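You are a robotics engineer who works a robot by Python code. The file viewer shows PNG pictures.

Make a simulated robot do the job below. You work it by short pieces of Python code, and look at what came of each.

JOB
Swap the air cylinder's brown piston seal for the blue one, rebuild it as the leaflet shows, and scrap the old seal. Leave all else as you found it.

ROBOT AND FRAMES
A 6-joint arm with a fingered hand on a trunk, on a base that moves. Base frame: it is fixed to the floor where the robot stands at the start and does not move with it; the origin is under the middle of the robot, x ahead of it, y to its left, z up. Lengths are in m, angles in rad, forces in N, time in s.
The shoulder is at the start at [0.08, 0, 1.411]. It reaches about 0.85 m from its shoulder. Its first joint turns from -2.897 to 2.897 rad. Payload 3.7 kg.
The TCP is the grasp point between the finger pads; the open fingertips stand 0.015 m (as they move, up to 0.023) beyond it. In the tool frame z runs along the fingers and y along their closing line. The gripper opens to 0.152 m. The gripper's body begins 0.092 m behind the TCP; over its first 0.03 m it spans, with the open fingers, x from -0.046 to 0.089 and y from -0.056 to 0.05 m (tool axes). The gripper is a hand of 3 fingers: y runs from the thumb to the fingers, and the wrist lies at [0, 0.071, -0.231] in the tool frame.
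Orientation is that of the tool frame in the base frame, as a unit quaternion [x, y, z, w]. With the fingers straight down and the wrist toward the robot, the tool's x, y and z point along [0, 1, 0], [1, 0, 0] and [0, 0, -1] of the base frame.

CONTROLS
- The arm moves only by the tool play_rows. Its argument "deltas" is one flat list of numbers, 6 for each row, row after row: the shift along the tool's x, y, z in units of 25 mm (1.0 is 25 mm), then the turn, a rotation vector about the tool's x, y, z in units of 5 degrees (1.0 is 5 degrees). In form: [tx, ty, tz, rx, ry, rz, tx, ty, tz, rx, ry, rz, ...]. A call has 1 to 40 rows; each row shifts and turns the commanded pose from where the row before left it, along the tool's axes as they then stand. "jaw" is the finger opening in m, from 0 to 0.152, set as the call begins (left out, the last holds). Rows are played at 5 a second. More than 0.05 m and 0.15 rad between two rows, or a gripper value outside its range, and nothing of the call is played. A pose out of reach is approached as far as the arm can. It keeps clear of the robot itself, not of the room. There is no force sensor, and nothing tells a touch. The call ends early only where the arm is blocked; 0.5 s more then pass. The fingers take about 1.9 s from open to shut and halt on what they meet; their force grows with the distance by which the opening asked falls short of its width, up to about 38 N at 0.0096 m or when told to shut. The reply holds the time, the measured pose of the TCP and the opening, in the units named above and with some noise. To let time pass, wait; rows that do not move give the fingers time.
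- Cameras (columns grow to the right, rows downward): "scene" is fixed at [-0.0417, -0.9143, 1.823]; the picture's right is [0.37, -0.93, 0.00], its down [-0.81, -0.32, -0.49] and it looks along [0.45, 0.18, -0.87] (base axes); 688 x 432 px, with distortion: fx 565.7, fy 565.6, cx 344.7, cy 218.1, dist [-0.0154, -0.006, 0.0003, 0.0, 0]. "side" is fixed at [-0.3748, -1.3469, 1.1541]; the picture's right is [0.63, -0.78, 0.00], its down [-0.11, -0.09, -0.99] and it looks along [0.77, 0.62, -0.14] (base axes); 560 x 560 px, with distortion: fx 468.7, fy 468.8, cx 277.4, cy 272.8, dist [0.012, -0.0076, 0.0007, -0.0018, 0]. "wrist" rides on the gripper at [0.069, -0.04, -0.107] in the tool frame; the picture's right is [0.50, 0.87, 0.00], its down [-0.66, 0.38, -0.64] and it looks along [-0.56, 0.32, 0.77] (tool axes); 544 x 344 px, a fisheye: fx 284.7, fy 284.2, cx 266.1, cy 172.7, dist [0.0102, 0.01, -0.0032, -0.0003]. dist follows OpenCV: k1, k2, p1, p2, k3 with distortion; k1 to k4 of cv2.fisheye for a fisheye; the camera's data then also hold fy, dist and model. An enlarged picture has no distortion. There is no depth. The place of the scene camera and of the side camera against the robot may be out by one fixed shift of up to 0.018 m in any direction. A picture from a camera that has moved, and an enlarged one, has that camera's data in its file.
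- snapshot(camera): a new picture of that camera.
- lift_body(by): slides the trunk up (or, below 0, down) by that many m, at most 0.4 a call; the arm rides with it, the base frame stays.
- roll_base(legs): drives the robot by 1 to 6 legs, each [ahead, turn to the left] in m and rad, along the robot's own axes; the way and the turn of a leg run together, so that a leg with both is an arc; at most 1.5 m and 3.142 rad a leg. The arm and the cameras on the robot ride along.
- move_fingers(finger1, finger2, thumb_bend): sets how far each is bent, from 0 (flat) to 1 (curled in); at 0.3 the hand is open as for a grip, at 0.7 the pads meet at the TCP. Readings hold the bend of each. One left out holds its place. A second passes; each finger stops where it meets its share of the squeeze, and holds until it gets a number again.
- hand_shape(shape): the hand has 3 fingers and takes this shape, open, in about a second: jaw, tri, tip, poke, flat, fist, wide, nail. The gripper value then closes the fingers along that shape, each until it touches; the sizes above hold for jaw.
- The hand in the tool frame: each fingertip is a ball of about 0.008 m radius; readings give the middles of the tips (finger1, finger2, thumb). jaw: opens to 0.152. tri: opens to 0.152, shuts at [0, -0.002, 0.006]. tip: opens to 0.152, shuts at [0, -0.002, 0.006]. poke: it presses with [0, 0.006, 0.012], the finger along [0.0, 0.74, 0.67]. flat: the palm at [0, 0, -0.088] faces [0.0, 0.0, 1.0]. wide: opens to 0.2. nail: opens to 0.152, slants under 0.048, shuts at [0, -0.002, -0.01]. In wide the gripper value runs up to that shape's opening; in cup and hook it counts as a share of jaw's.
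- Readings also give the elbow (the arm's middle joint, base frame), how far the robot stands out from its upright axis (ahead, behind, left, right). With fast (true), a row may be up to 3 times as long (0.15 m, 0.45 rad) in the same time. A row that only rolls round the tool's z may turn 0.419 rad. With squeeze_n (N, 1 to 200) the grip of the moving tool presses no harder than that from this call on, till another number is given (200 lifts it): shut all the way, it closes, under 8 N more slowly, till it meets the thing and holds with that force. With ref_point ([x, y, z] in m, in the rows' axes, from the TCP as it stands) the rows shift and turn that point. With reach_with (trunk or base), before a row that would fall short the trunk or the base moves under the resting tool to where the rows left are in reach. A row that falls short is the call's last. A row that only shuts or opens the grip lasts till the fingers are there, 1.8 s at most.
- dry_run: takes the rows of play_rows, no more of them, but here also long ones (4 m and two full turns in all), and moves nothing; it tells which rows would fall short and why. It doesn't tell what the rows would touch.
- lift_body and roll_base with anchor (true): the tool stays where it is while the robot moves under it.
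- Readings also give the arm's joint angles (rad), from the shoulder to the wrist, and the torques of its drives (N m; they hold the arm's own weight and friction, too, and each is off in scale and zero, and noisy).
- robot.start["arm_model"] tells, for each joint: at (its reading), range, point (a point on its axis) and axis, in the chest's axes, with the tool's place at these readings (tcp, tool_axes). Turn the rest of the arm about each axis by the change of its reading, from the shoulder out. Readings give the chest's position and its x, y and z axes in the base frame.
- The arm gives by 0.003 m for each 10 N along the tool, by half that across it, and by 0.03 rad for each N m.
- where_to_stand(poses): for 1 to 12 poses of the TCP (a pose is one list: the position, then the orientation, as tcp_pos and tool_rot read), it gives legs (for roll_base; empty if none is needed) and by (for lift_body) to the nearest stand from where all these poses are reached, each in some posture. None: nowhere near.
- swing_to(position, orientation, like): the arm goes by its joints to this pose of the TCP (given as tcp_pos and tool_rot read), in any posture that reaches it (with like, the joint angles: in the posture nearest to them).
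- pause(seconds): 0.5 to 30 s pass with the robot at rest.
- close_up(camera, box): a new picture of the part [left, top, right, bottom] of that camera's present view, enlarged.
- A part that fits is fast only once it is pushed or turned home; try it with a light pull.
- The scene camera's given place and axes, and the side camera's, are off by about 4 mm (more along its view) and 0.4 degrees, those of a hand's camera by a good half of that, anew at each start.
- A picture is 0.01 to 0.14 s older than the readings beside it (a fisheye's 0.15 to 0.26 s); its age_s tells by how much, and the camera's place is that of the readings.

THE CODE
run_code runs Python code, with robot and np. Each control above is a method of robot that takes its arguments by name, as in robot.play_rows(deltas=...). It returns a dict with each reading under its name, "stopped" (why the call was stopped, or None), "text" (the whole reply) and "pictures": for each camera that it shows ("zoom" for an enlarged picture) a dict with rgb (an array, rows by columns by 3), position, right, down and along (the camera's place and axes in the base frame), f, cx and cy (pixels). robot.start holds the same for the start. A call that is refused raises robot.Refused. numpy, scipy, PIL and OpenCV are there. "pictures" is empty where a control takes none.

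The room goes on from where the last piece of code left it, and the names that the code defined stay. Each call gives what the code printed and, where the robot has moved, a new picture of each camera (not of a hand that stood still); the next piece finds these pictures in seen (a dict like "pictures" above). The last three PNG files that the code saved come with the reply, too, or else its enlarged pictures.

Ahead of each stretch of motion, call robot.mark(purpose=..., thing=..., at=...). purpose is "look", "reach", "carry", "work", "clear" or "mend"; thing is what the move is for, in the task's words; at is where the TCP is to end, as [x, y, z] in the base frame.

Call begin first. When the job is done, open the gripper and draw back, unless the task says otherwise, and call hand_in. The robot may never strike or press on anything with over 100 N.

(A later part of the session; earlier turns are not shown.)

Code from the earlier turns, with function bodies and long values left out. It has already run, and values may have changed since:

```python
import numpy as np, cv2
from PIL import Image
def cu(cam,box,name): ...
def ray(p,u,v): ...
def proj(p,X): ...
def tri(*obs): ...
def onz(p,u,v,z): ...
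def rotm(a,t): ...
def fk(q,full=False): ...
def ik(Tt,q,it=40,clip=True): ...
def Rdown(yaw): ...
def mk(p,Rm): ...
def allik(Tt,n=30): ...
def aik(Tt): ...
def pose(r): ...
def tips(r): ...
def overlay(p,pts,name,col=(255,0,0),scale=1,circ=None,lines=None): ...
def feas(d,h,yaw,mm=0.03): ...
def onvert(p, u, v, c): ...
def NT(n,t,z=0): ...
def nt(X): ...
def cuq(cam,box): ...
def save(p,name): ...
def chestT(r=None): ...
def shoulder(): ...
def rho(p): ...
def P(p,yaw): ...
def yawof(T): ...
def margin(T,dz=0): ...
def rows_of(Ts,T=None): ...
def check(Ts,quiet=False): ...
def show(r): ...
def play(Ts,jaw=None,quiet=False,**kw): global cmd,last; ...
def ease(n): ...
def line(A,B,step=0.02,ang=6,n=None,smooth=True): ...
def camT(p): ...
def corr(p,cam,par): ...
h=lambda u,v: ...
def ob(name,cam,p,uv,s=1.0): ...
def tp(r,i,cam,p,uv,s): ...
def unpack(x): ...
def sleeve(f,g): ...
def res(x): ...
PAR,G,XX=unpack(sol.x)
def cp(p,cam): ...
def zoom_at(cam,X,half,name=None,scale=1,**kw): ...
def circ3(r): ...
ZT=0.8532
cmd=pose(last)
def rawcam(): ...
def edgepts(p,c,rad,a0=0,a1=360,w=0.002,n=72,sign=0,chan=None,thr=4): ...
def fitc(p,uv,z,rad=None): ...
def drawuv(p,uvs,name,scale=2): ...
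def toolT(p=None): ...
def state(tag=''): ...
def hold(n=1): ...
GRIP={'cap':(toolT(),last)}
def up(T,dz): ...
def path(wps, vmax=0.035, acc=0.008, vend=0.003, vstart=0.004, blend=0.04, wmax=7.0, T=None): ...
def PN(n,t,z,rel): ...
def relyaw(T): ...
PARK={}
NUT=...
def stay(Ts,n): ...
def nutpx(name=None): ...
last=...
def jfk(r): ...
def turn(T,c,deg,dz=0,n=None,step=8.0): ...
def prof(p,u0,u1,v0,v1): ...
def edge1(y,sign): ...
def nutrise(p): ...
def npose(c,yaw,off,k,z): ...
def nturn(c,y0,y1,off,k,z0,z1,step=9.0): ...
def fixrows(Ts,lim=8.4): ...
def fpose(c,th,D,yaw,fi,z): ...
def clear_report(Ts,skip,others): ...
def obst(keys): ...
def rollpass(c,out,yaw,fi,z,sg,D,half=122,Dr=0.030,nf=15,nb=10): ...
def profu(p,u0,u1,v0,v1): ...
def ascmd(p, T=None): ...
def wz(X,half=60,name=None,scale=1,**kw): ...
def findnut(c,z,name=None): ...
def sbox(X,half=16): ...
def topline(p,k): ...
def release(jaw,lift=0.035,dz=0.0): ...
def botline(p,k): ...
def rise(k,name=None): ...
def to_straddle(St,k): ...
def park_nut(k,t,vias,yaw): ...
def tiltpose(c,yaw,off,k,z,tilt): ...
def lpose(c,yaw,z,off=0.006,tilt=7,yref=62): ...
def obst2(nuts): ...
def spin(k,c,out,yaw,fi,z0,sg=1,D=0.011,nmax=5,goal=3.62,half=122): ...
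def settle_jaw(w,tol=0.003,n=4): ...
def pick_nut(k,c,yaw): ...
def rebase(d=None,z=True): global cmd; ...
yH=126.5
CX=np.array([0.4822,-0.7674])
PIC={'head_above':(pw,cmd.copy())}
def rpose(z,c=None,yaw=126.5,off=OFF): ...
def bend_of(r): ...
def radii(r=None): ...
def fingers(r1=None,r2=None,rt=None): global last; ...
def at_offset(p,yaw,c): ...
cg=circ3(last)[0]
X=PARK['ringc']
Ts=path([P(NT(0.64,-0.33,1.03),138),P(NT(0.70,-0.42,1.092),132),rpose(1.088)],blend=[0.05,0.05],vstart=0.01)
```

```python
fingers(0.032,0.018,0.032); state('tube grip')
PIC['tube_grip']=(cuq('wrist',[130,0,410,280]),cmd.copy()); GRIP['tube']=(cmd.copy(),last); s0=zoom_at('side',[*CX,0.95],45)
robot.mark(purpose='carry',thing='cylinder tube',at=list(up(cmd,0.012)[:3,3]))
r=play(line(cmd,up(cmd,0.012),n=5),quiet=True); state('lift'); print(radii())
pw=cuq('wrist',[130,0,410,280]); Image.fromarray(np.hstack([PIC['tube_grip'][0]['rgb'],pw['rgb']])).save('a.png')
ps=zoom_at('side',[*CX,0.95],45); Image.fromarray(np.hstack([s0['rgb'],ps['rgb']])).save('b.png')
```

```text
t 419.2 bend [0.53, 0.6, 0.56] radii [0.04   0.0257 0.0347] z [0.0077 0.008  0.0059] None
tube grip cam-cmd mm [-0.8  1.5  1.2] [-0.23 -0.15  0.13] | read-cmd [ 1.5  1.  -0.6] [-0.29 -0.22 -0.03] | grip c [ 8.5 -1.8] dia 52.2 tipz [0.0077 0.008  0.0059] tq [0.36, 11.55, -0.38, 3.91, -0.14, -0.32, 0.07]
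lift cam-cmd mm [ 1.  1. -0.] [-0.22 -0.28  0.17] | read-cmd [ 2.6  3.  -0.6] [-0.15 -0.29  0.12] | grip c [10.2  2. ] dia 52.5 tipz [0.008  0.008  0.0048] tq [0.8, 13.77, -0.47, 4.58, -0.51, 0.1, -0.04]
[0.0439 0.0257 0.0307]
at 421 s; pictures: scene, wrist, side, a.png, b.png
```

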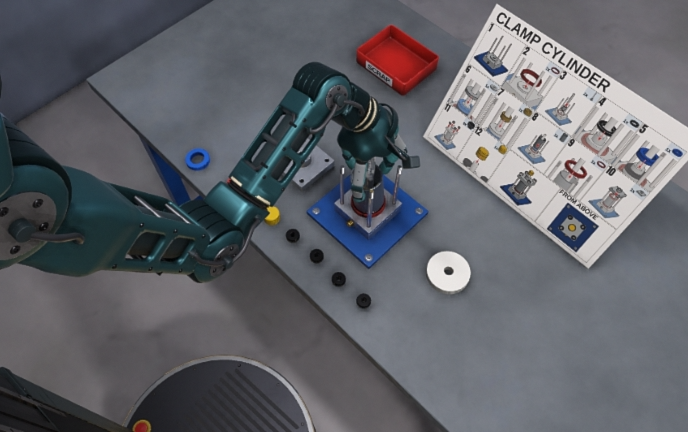

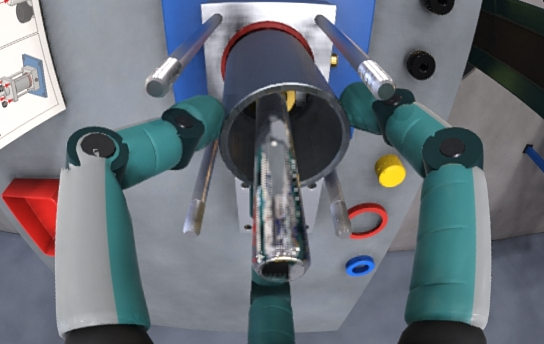

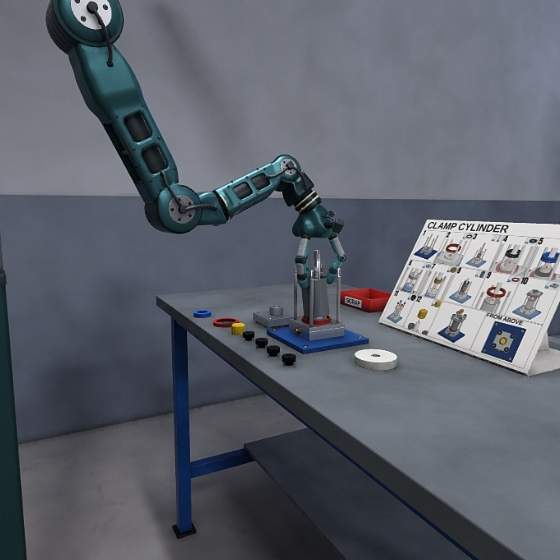

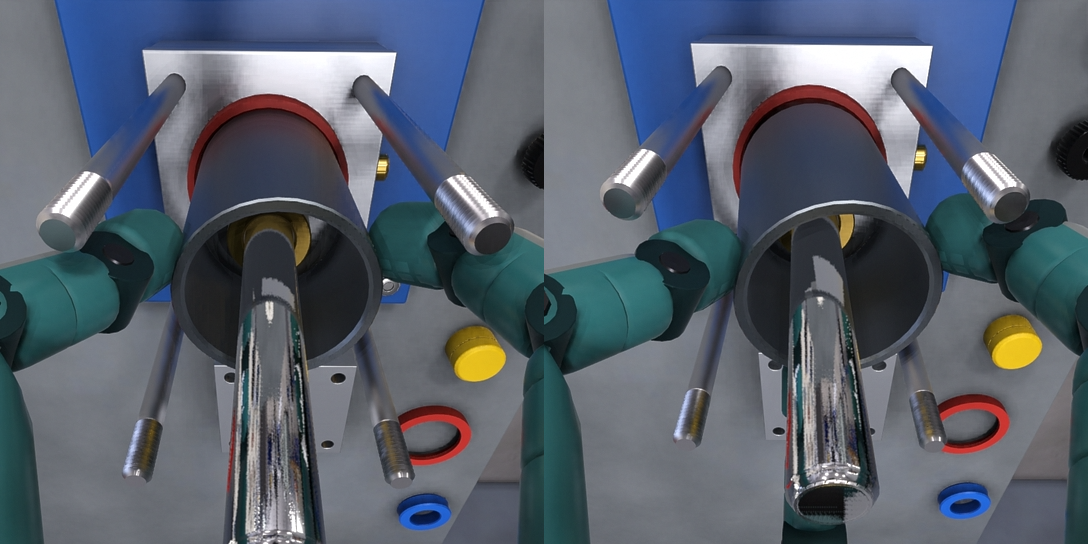

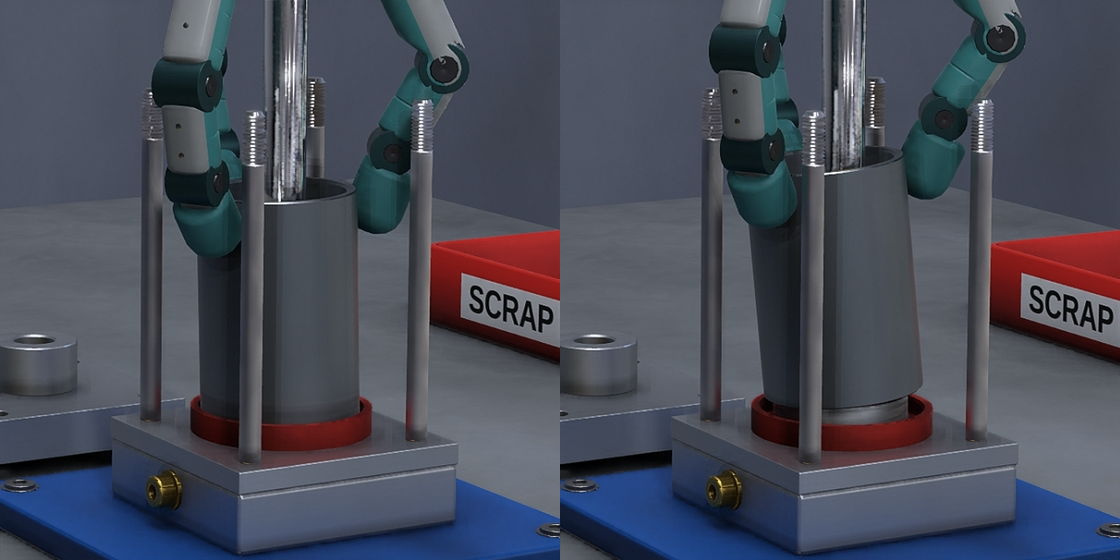

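```python
robot.mark(purpose='mend',thing='cylinder tube',at=list(up(cmd,-0.011)[:3,3]))
r=play(line(cmd,rpose(0.9805,off=0.007),n=5),quiet=True); state('down'); s0=zoom_at('side',[*CX,0.95],45)
r=play(hold(3),jaw=0.070,quiet=True); state('open'); print(radii())
ps=zoom_at('side',[*CX,0.95],45); Image.fromarray(np.hstack([s0['rgb'],ps['rgb']])).save('b.png')
overlay(ascmd(cuq('wrist',[130,0,410,280])),None,'a.png',scale=2,circ=[([*CX,0.982],0.029)]+[([*NUT[k][:2],1.0187],0.003) for k in 'FRBL'])
```

```text
down cam-cmd mm [0.6 0.5 0.5] [-0.21 -0.32  0.25] | read-cmd [2.1 0.6 1.7] [-0.04 -0.25  0.12] | grip c [10.2  2. ] dia 52.5 tipz [0.008  0.008  0.0048] tq [1.43, 11.32, -0.42, 3.81, -0.71, -0.02, -0.17]
open cam-cmd mm [-1.6  0.9  0. ] [-0.22 -0.04  0.19] | read-cmd [1.6 1.  1.3] [-0.11 -0.04  0.12] | grip c [-0.1  0.7] dia 72.0 tipz [0.0064 0.0062 0.0061] tq [0.82, 13.36, -0.08, 4.7, -0.36, 0.55, 0.12]
[0.0443 0.0445 0.0433]
at 424 s; pictures: scene, wrist, side, b.png, a.png
```

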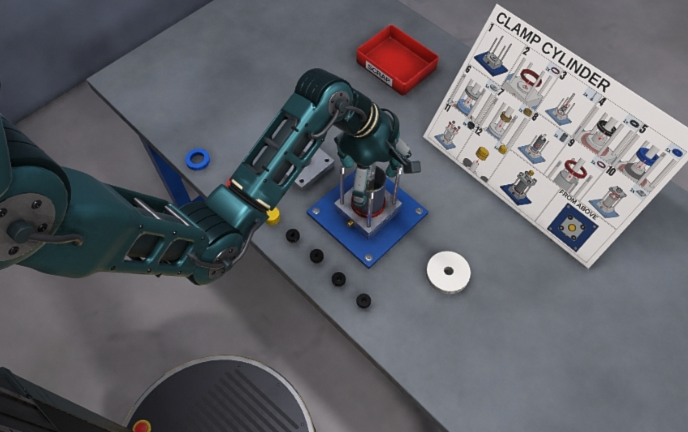

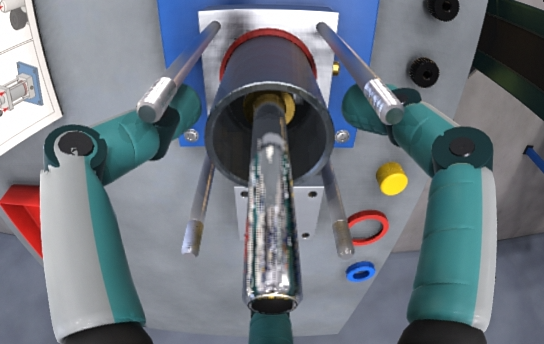

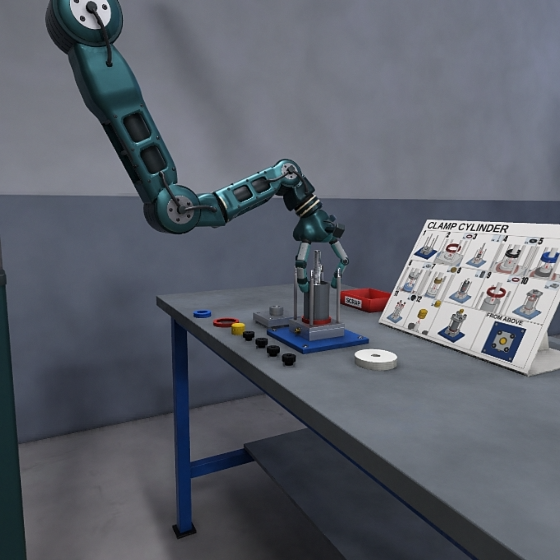

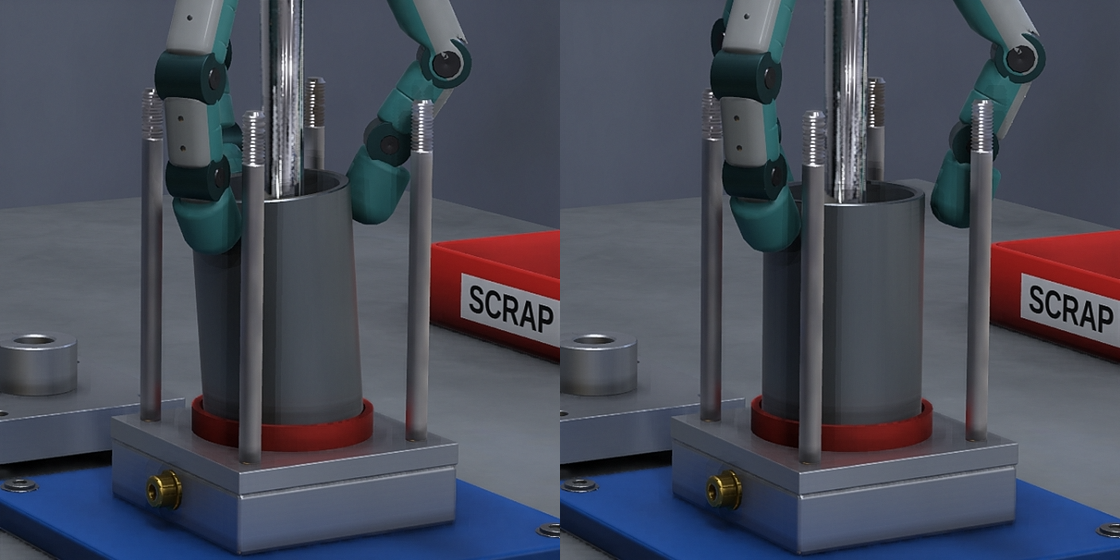

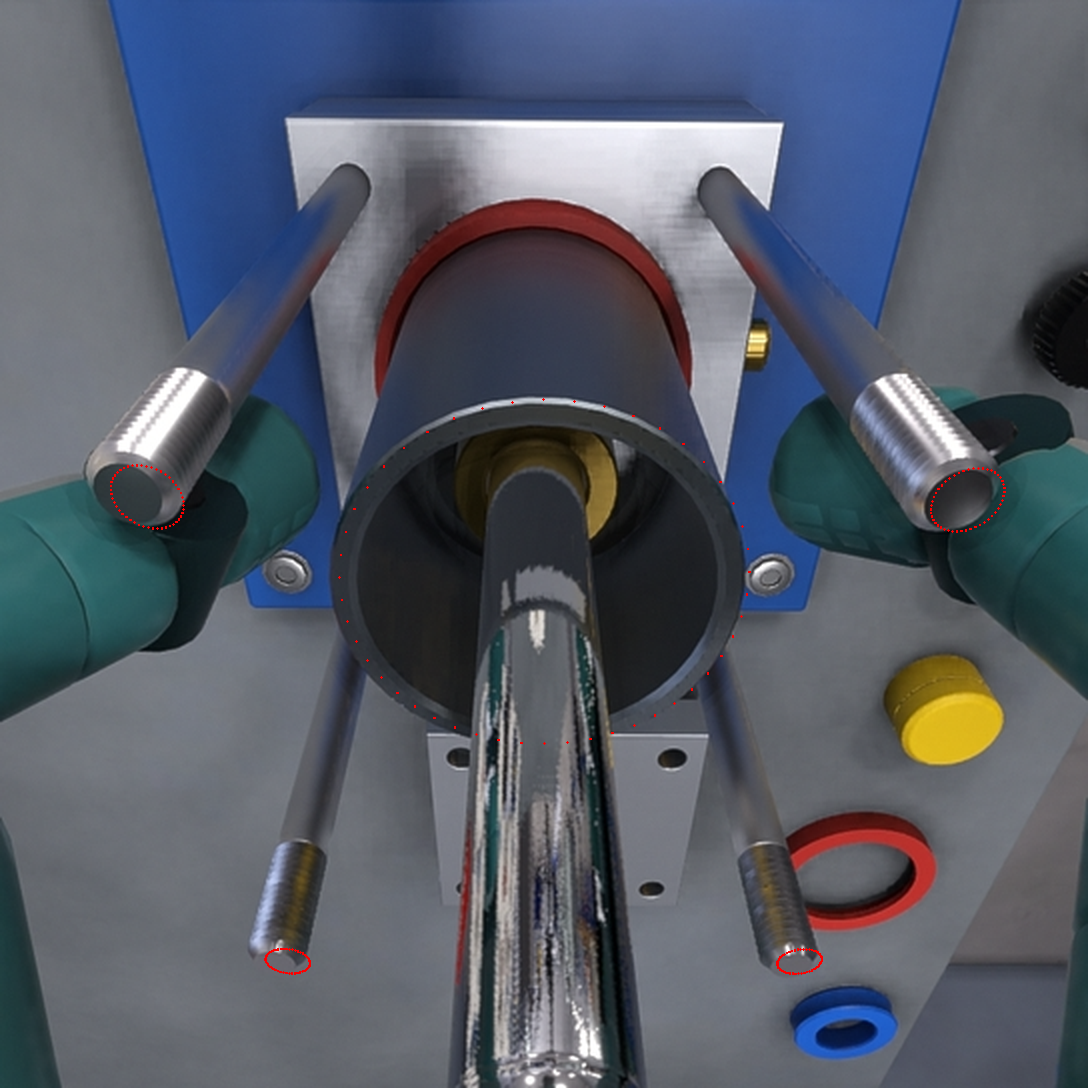

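```python
robot.mark(purpose='reach',thing='cylinder tube',at=list(cmd[:3,3]))
r=play(hold(1),jaw=0,squeeze_n=14,quiet=True); state('grip'); print(radii())
s0=zoom_at('side',[*CX,0.95],45,'b.png'); PIC['tube_grip']=(cuq('wrist',[130,0,410,280]),cmd.copy())
overlay(ascmd(PIC['tube_grip'][0]),None,'a.png',scale=2,circ=[([*CX,0.982],0.029)]+[([*NUT[k][:2],1.0187],0.003) for k in 'FRBL'])
```

```text
grip cam-cmd mm [-1.5  0.8  0.1] [-0.22 -0.04  0.21] | read-cmd [1.8 0.8 1.4] [-0.11 -0.04  0.12] | grip c [ 5.4 -3.5] dia 55.7 tipz [0.0077 0.0065 0.0073] tq [0.95, 12.53, -0.45, 5.36, -0.3, 0.44, 0.02]
[0.0384 0.0294 0.0391]
at 425 s; pictures: scene, wrist, side, b.png, a.png
```

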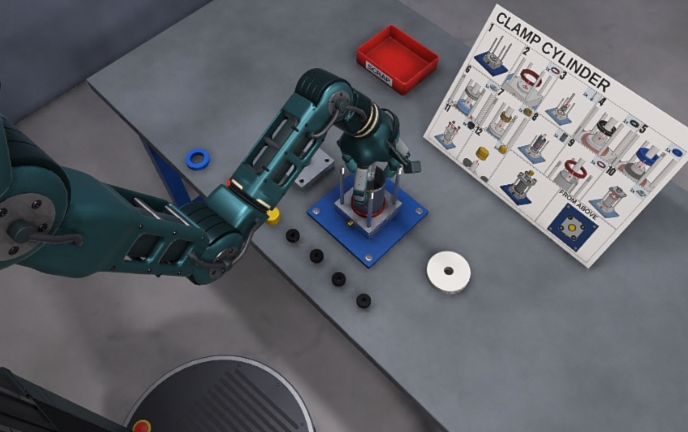

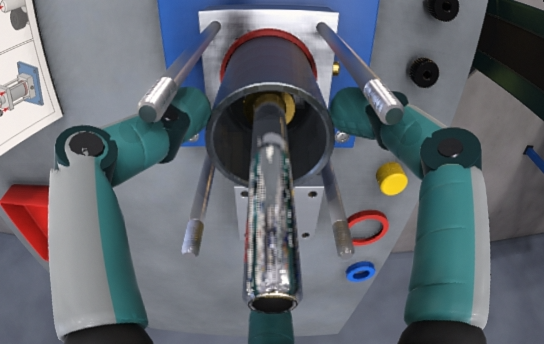

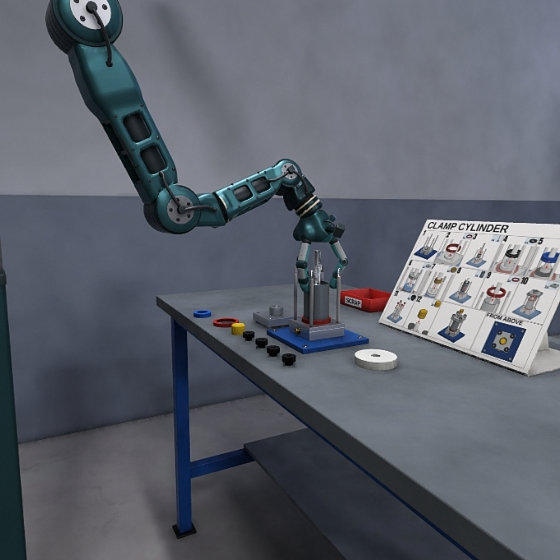

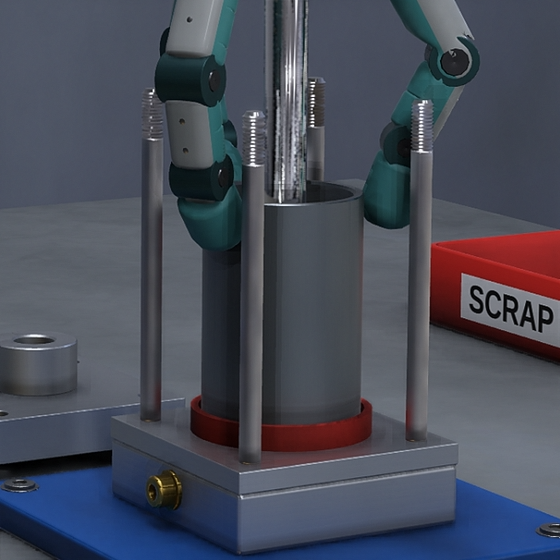

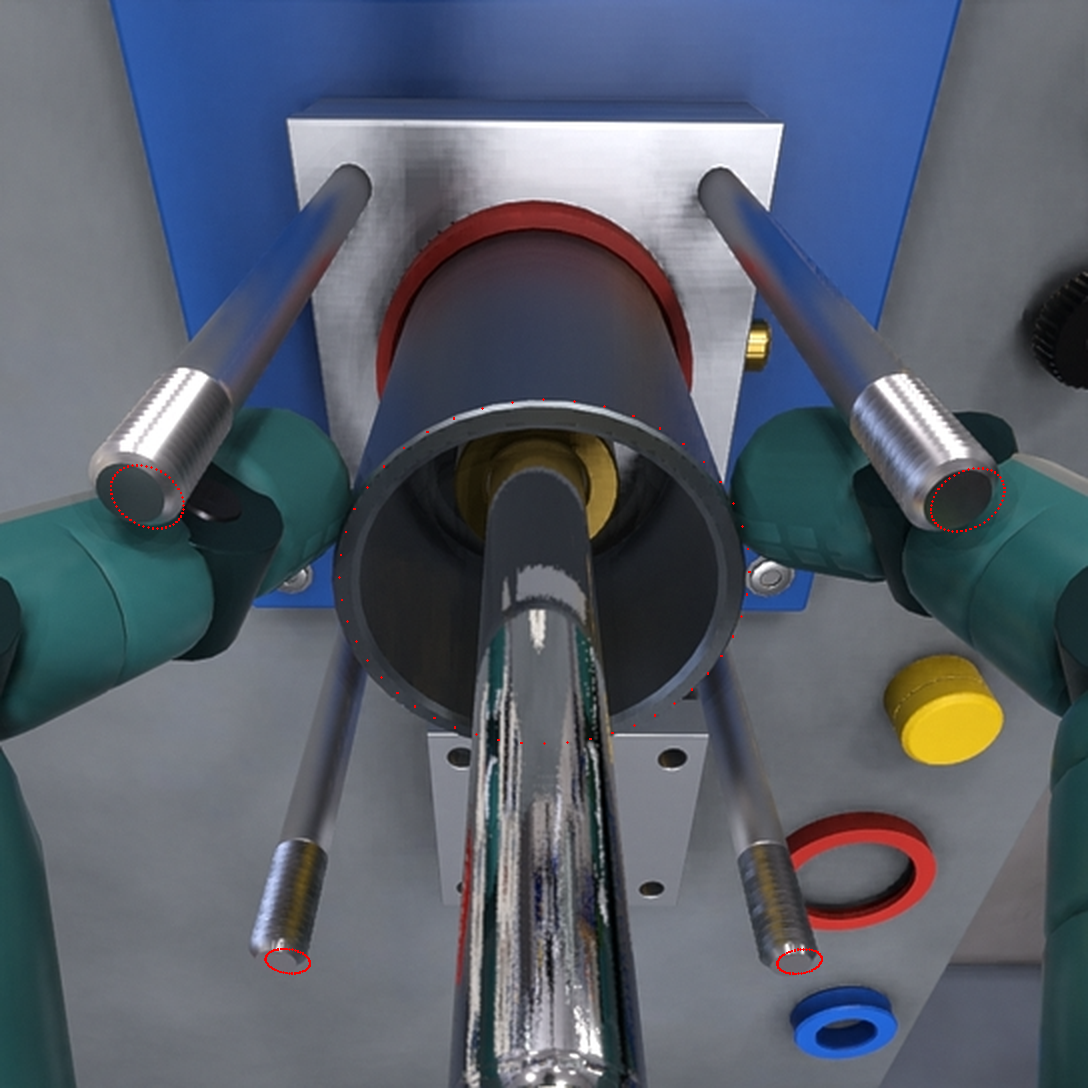

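```python
GRIP['tube']=(cmd.copy(),last)
robot.mark(purpose='carry',thing='cylinder tube',at=list(up(cmd,0.015)[:3,3]))
r=play(hold(2)+line(cmd,up(cmd,0.015),n=6),quiet=True); state('lift'); print(radii())
pw=cuq('wrist',[130,0,410,280]); save(pw,'a.png')
ps=zoom_at('side',[*CX,0.95],45,'b.png')
```

```text
lift cam-cmd mm [0.6 0.5 1.4] [-0.21 -0.1   0.13] | read-cmd [0.8 1.4 1.6] [-0.11 -0.04  0.12] | grip c [ 5.4 -3.2] dia 52.4 tipz [0.0061 0.0057 0.006 ] tq [0.68, 14.98, -0.46, 5.64, -0.4, 0.61, 0.12]
[0.037  0.0279 0.037 ]
at 427 s; pictures: scene, wrist, side, a.png, b.png
```

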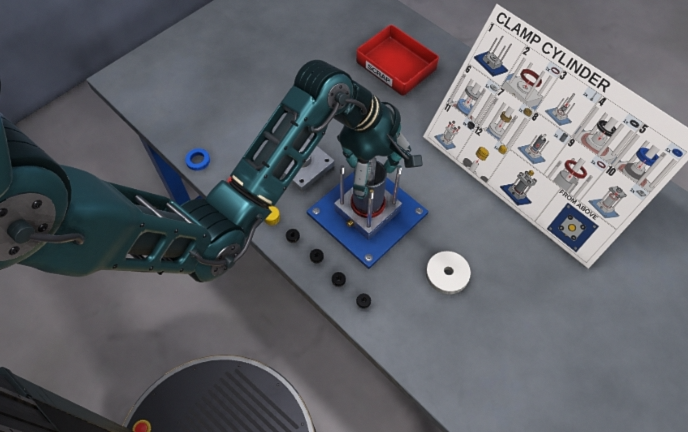

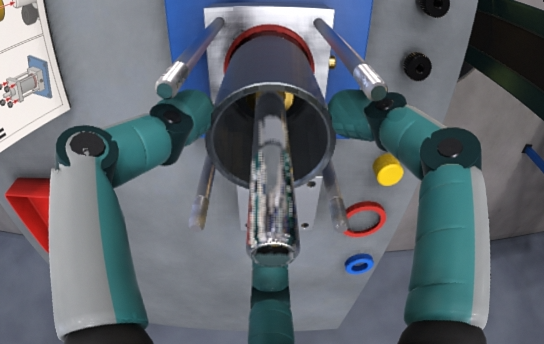

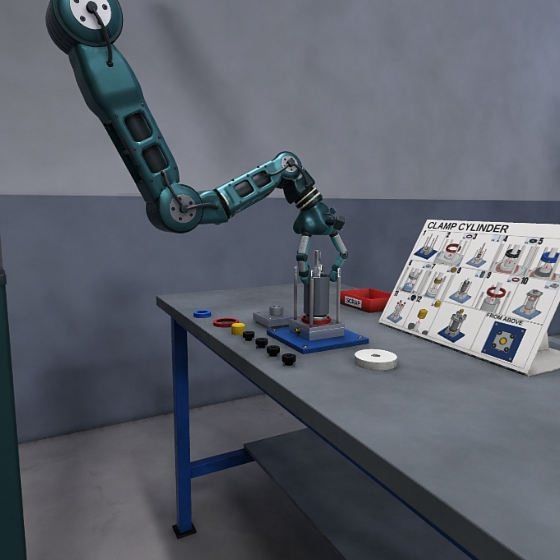

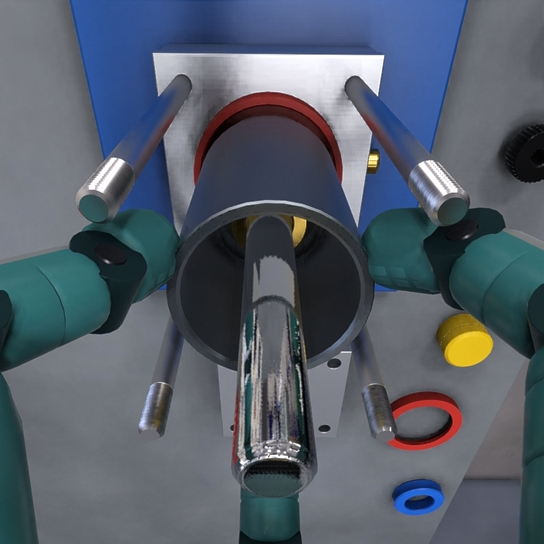

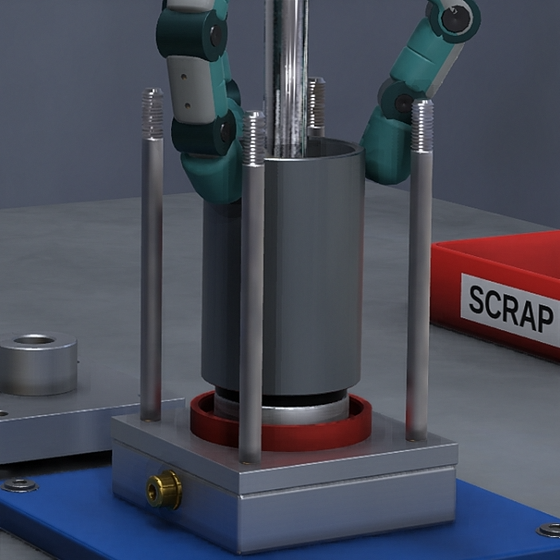

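```python
r=play(path([(up(cmd,0.045),0.005)]),quiet=True); state('lift')
ps=zoom_at('side',[*CX,0.925],24,'b.png'); PIC['side_stack']=ps
pc=zoom_at('scene',[*CX,0.93],25,'a.png')
```

```text
lift cam-cmd mm [-0.4  0.9  0.8] [-0.17 -0.05  0.13] | read-cmd [0.8 1.8 0.5] [-0.11 -0.04  0.12] | grip c [ 5.4 -3.2] dia 52.4 tipz [0.0061 0.0057 0.006 ] tq [1.08, 14.74, -0.04, 5.29, -0.33, 0.64, 0.07]
at 429 s; pictures: scene, wrist, side, b.png, a.png
```

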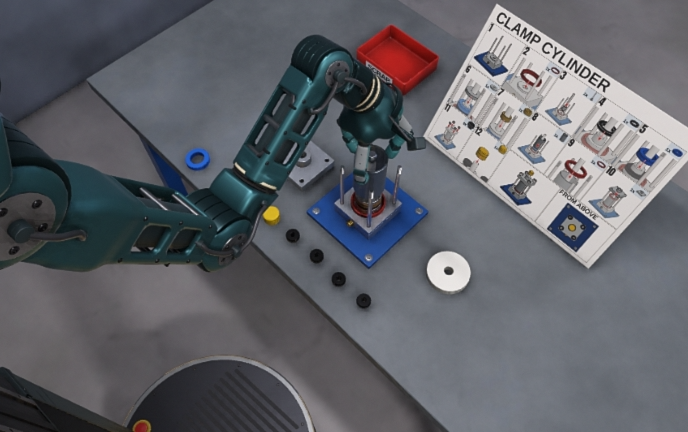

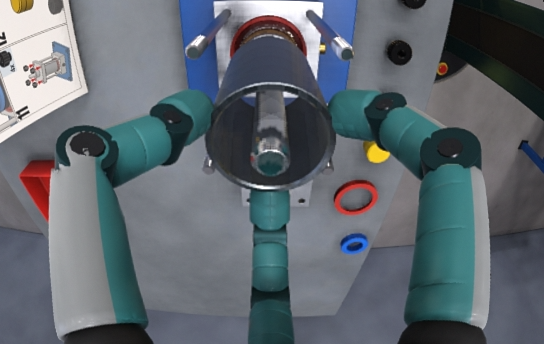

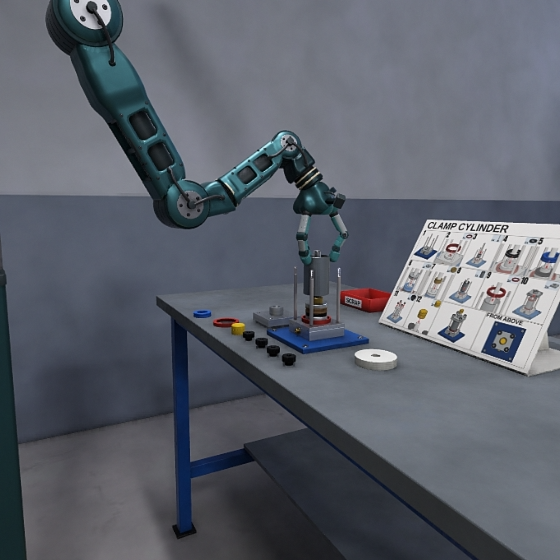

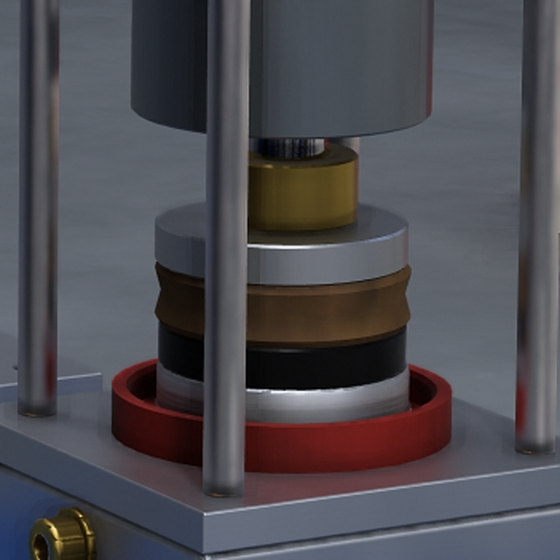

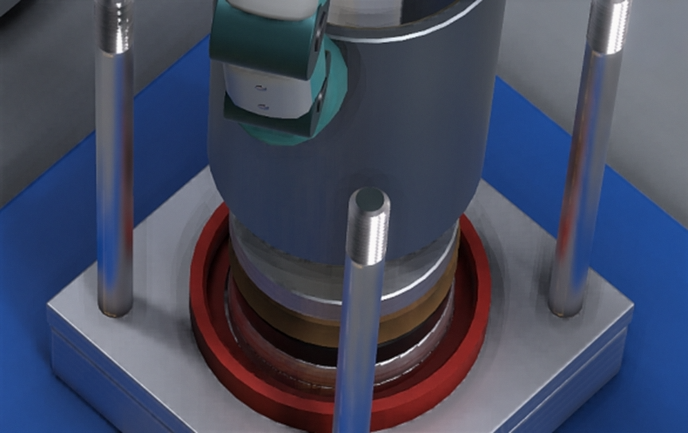

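```python
for k,uv in {'red top':(452,388),'red bot':(450,437),'flange top':(409,366),'black top':(407,322),'seal top':(411,264),'sealL':(155,263),'washer top':(408,222),'washerL':(155,221),'bush top':(359,155),'tube bot':(431,113),'tubeL':(131,112)}.items(): print(k,onvert(ps,*uv,CX))
tb=onvert(ps,431,113,CX)[1]; hz=cmd[2,3]+0.0005-tb; print('tcp above tube bottom',hz)
PIC['tube_60']=(cuq('wrist',[130,0,410,280]),cmd.copy())
cg=circ3(last)[0]; PARK['tubec']=NT(0.715,-0.215)
for yw in (135,145,155):
    print(yw,margin(at_offset([*PARK['tubec'][:2],ZT+hz],yw,cg))[0],margin(P(NT(0.74,-0.38,1.15),yw))[0])
PARK['tube']=at_offset([*PARK['tubec'][:2],ZT+hz+0.001],150,cg)
top=cmd.copy(); top[2,3]=1.072+hz
Ts=path([(top,0.016),P(NT(0.745,-0.385,top[2,3]),140),up(PARK['tube'],0.11),up(PARK['tube'],0.015),(PARK['tube'],0.004)],blend=[0.008,0.05,0.05,0],vmax=0.028,acc=0.005); check(Ts); print(np.array([nt(T[:3,3]) for T in Ts])[6:24])
```

```text
red top (0.0328, 0.9053)
red bot (0.0326, 0.8956)
flange top (0.0244, 0.9093)
black top (0.0239, 0.918)
seal top (0.0244, 0.9294)
sealL (-0.0249, 0.9286)
washer top (0.0237, 0.9377)
washerL (-0.025, 0.9369)
bush top (0.0141, 0.9506)
tube bot (0.0277, 0.9591)
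tubeL (-0.0299, 0.9582)
tcp above tube bottom 0.08189999999999997
135 0.6850507005908322 0.10652754026537514
145 0.7626561649534676 0.1383481744456594
155 0.6609647268335146 0.065618577146064
rows 30 min margin 0.100 at 8 [-0.0429  0.5824  0.      1.9539 -0.4013 -1.9073 -2.7883] jump 0.07
[[ 0.7482 -0.5045  1.1356]
 [ 0.7482 -0.5036  1.1504]
 [ 0.7478 -0.4898  1.1539]
 [ 0.7472 -0.4677  1.1539]
 [ 0.7465 -0.4412  1.1539]
 [ 0.7455 -0.4142  1.1527]
 [ 0.7435 -0.3883  1.1478]
 [ 0.7406 -0.3636  1.139 ]
 [ 0.7367 -0.3401  1.1264]
 [ 0.7324 -0.3171  1.1122]
 [ 0.7282 -0.294   1.0981]
 [ 0.7239 -0.2709  1.084 ]
 [ 0.7196 -0.2479  1.0698]
 [ 0.7161 -0.2286  1.0535]
 [ 0.7137 -0.2158  1.0334]
 [ 0.7126 -0.2099  1.0105]
 [ 0.7125 -0.2092  0.9889]
 [ 0.7125 -0.2092  0.9718]]
at 429 s; pictures: 615_zoom.png
```

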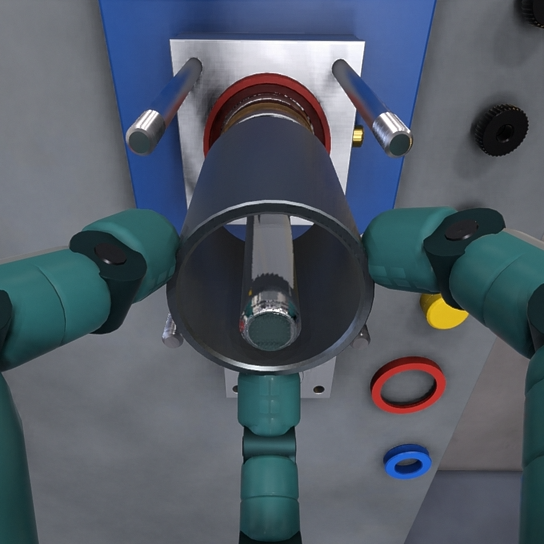

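```python
robot.mark(purpose='carry',thing='cylinder tube',at=list(PARK['tube'][:3,3]))
r=play(Ts,quiet=True); state('park tube'); X=PARK['tubec']
ps=zoom_at('side',[X[0],X[1],0.895],30,'b.png',circ=[([X[0],X[1],ZT],0.029)])
pc=zoom_at('scene',[X[0],X[1],0.89],40,'a.png',circ=[([X[0],X[1],ZT],0.029)])
```

```text
park tube cam-cmd mm [-0.8  0.5  0.4] [ 0.07  0.13 -0.02] | read-cmd [-0.6  0.3  0.4] [ 0.16 -0.04 -0.1 ] | grip c [ 5.4 -3.2] dia 52.4 tipz [0.0061 0.0057 0.006 ] tq [0.96, 16.85, -0.09, 5.18, -0.52, 0.6, 0.15]
at 436 s; pictures: scene, wrist, side, b.png, a.png
```

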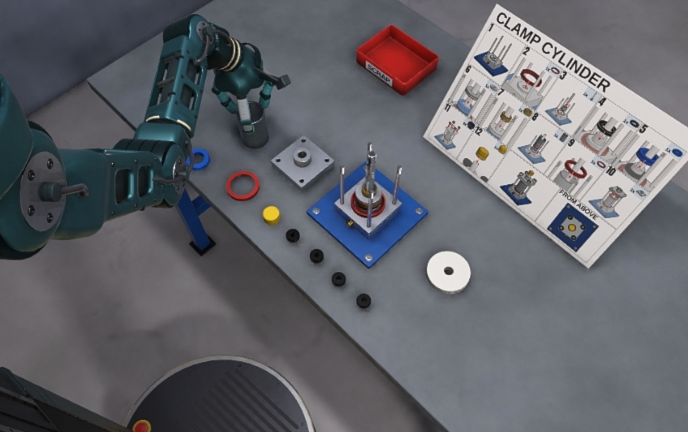

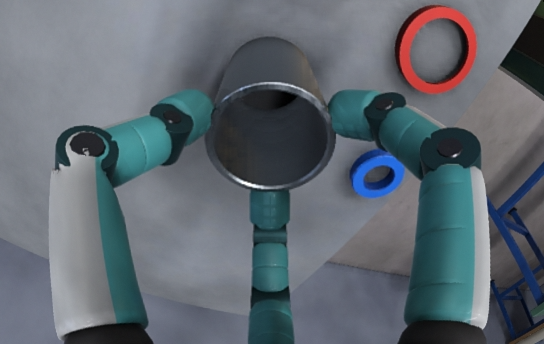

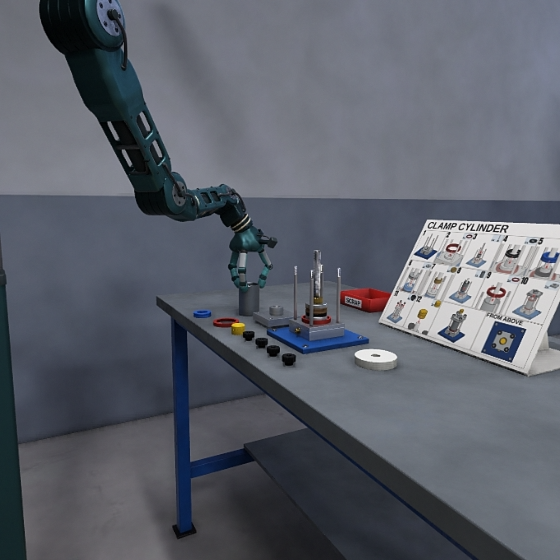

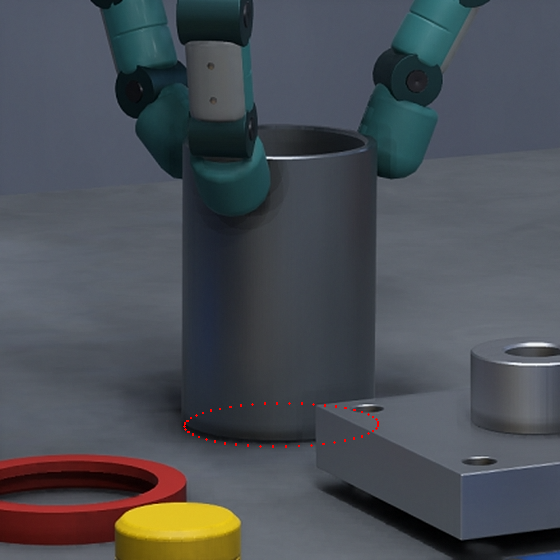

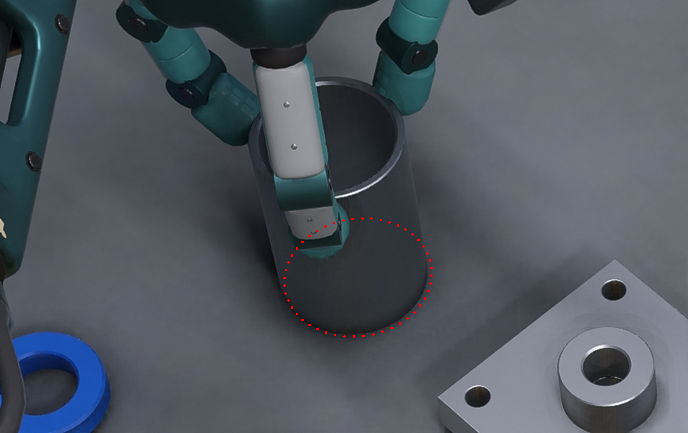

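```python
PARK['tube']=up(cmd,-0.0014)
release(0.076,lift=0.04,dz=-0.0014)
Ts=path([P(NT(0.725,-0.30,1.07),142),P([*CX,1.088],yH)],blend=0.06,vstart=0.01); check(Ts)
robot.mark(purpose='reach',thing='piston rod',at=[*CX,1.041])
r=play(stay(Ts,2),jaw=0.036,quiet=True); settle_jaw(0.036,0.004); state('above rod')
pw=wz([*CX,0.99],75,'a.png',2,circ=[([*CX,1.056],0.007),([*CX,0.9053],0.0328)]+[([*NUT[k][:2],1.0187],0.003) for k in 'FRBL'])
pd=zoom_at('scene',XX['disc'],26,'b.png',circ=[(XX['disc'],0.04),(XX['disc'],0.009)])
```

```text
rows 13 min margin 0.279 at 12 [ 0.0079  0.4528  0.      1.8789 -0.369  -1.7125 -2.7229] jump 0.10
above rod cam-cmd mm [-1.   0.1  0.2] [-0.18 -0.13 -0.15] | read-cmd [ 0.   0.4 -1.6] [-0.15 -0.29 -0.14] | grip c [0.4 0. ] dia 36.1 tipz [0.0064 0.0064 0.0057] tq [0.67, 14.5, -0.34, 4.37, -0.32, 0.59, 0.15]
at 442 s; pictures: scene, wrist, side, a.png, b.png
```

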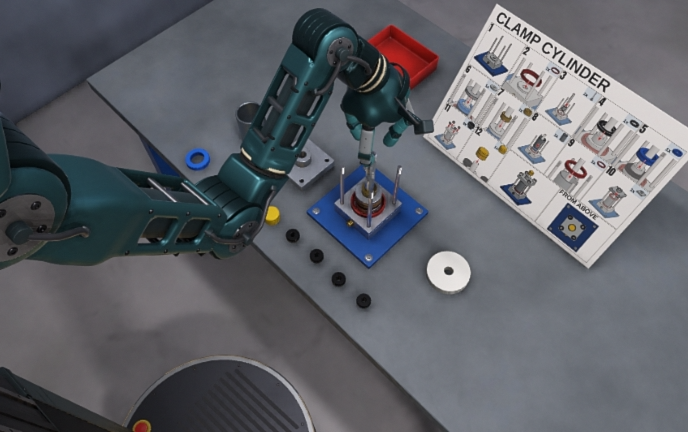

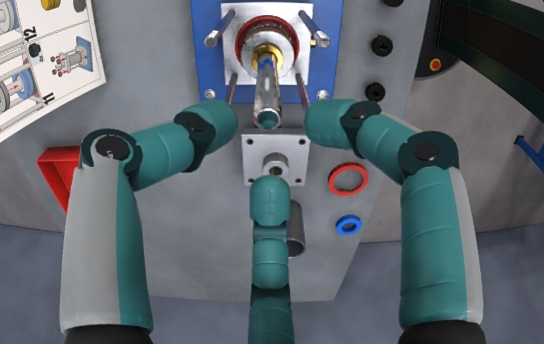

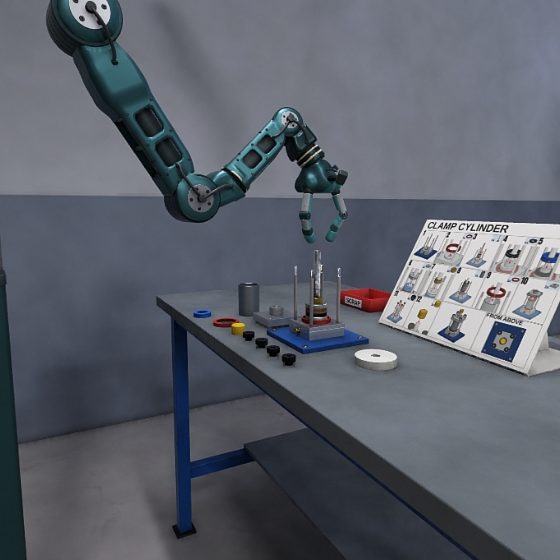

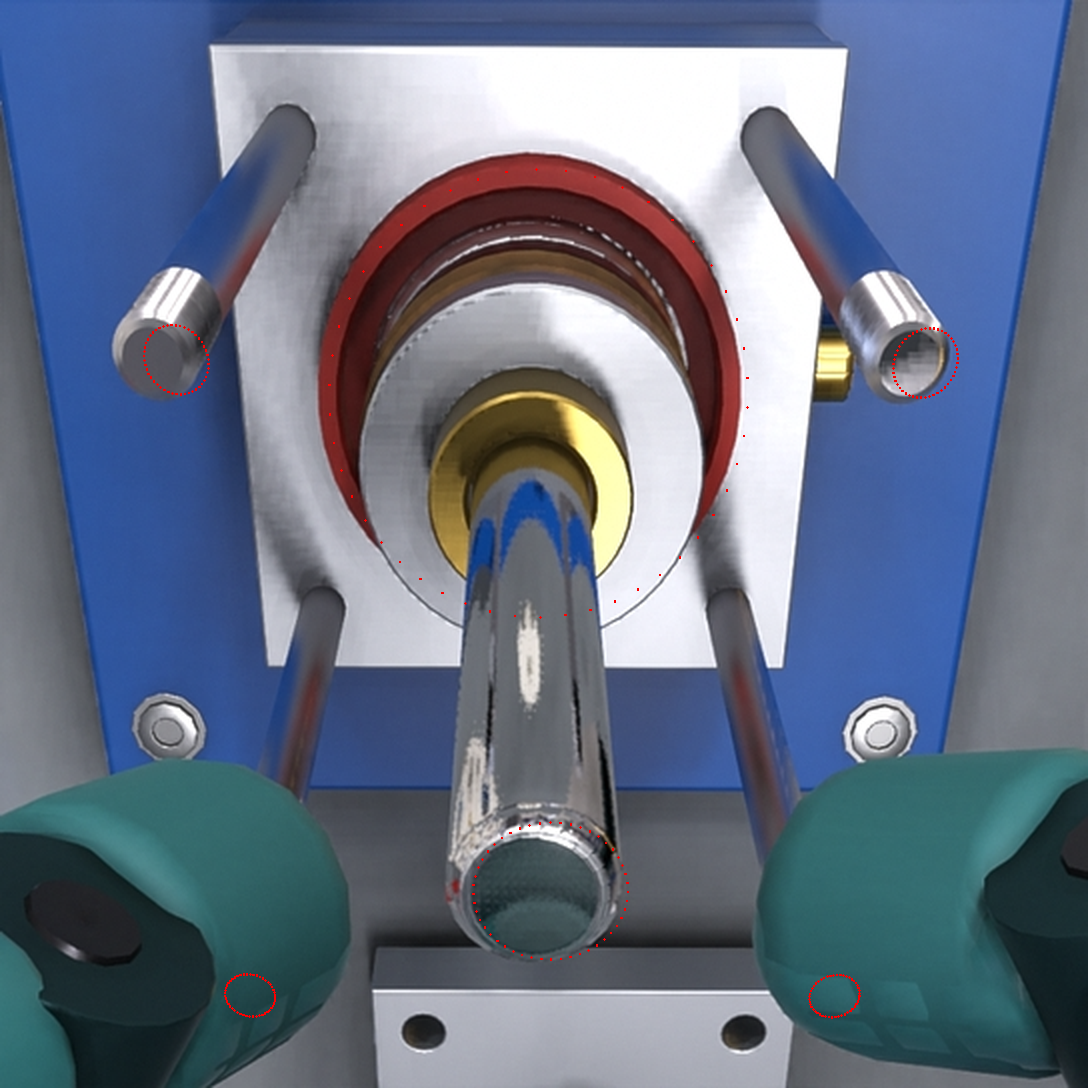

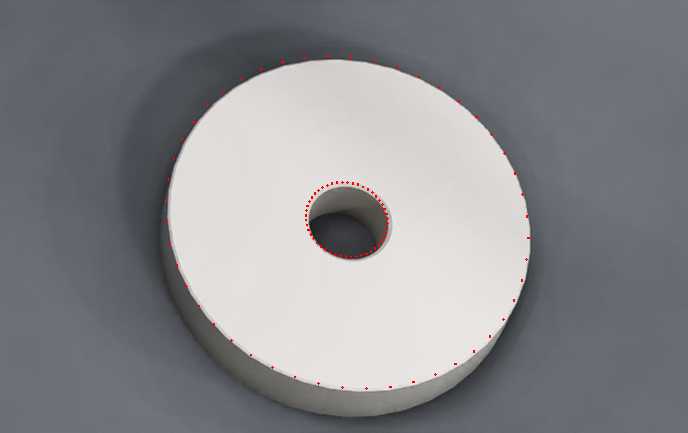

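```python
cp_=CX+[0.0005,-0.0003]
r=play(path([(P([*cp_,1.06],yH),0.010),(P([*cp_,1.042],yH),0.005)]),quiet=True); state('at rod')
PIC['rod_open']=(cuq('wrist',[130,0,410,280]),cmd.copy())
r=play(hold(3),jaw=0,squeeze_n=34,quiet=True); state('grip'); GRIP['piston']=(cmd.copy(),last)
PIC['rod_grip']=(cuq('wrist',[130,0,410,280]),cmd.copy())
robot.mark(purpose='carry',thing='piston with its rings',at=list(up(cmd,0.028)[:3,3]))
r=play(line(cmd,up(cmd,0.028),n=8),quiet=True); state('lift')
ps=zoom_at('side',[*CX,0.985],60,'b.png'); p2_=zoom_at('side',[*CX,0.925],22,'c.png'); PIC['rod_28']=(cuq('wrist',[130,0,410,280]),cmd.copy())
Image.fromarray(np.hstack([PIC['rod_grip'][0]['rgb'],PIC['rod_28'][0]['rgb']])).save('a.png')
```

```text
at rod cam-cmd mm [-1.1  1.6 -0.8] [-0.15 -0.1  -0.12] | read-cmd [-0.1  2.7 -1.3] [-0.18 -0.18 -0.14] | grip c [0.4 0. ] dia 36.1 tipz [0.0064 0.0064 0.0057] tq [0.87, 13.34, -0.17, 4.93, -0.25, 0.68, 0.13]
grip cam-cmd mm [-0.9  1.5 -1.4] [-0.18 -0.12 -0.1 ] | read-cmd [ 0.1  2.5 -1.8] [-0.18 -0.18 -0.14] | grip c [-0.1 -1.1] dia 9.8 tipz [0.0055 0.0053 0.0061] tq [0.77, 14.14, -0.47, 4.97, -0.43, 0.76, 0.12]
lift cam-cmd mm [-0.   0.1 -0.9] [-0.15 -0.04 -0.06] | read-cmd [ 0.1 -0.1 -0.8] [-0.18 -0.18 -0.14] | grip c [-0.1 -1.1] dia 9.8 tipz [0.0055 0.0053 0.0061] tq [1.07, 16.82, 0.0, 6.15, -0.31, 0.84, 0.05]
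at 448 s; pictures: scene, wrist, side, b.png, c.png, a.png
```

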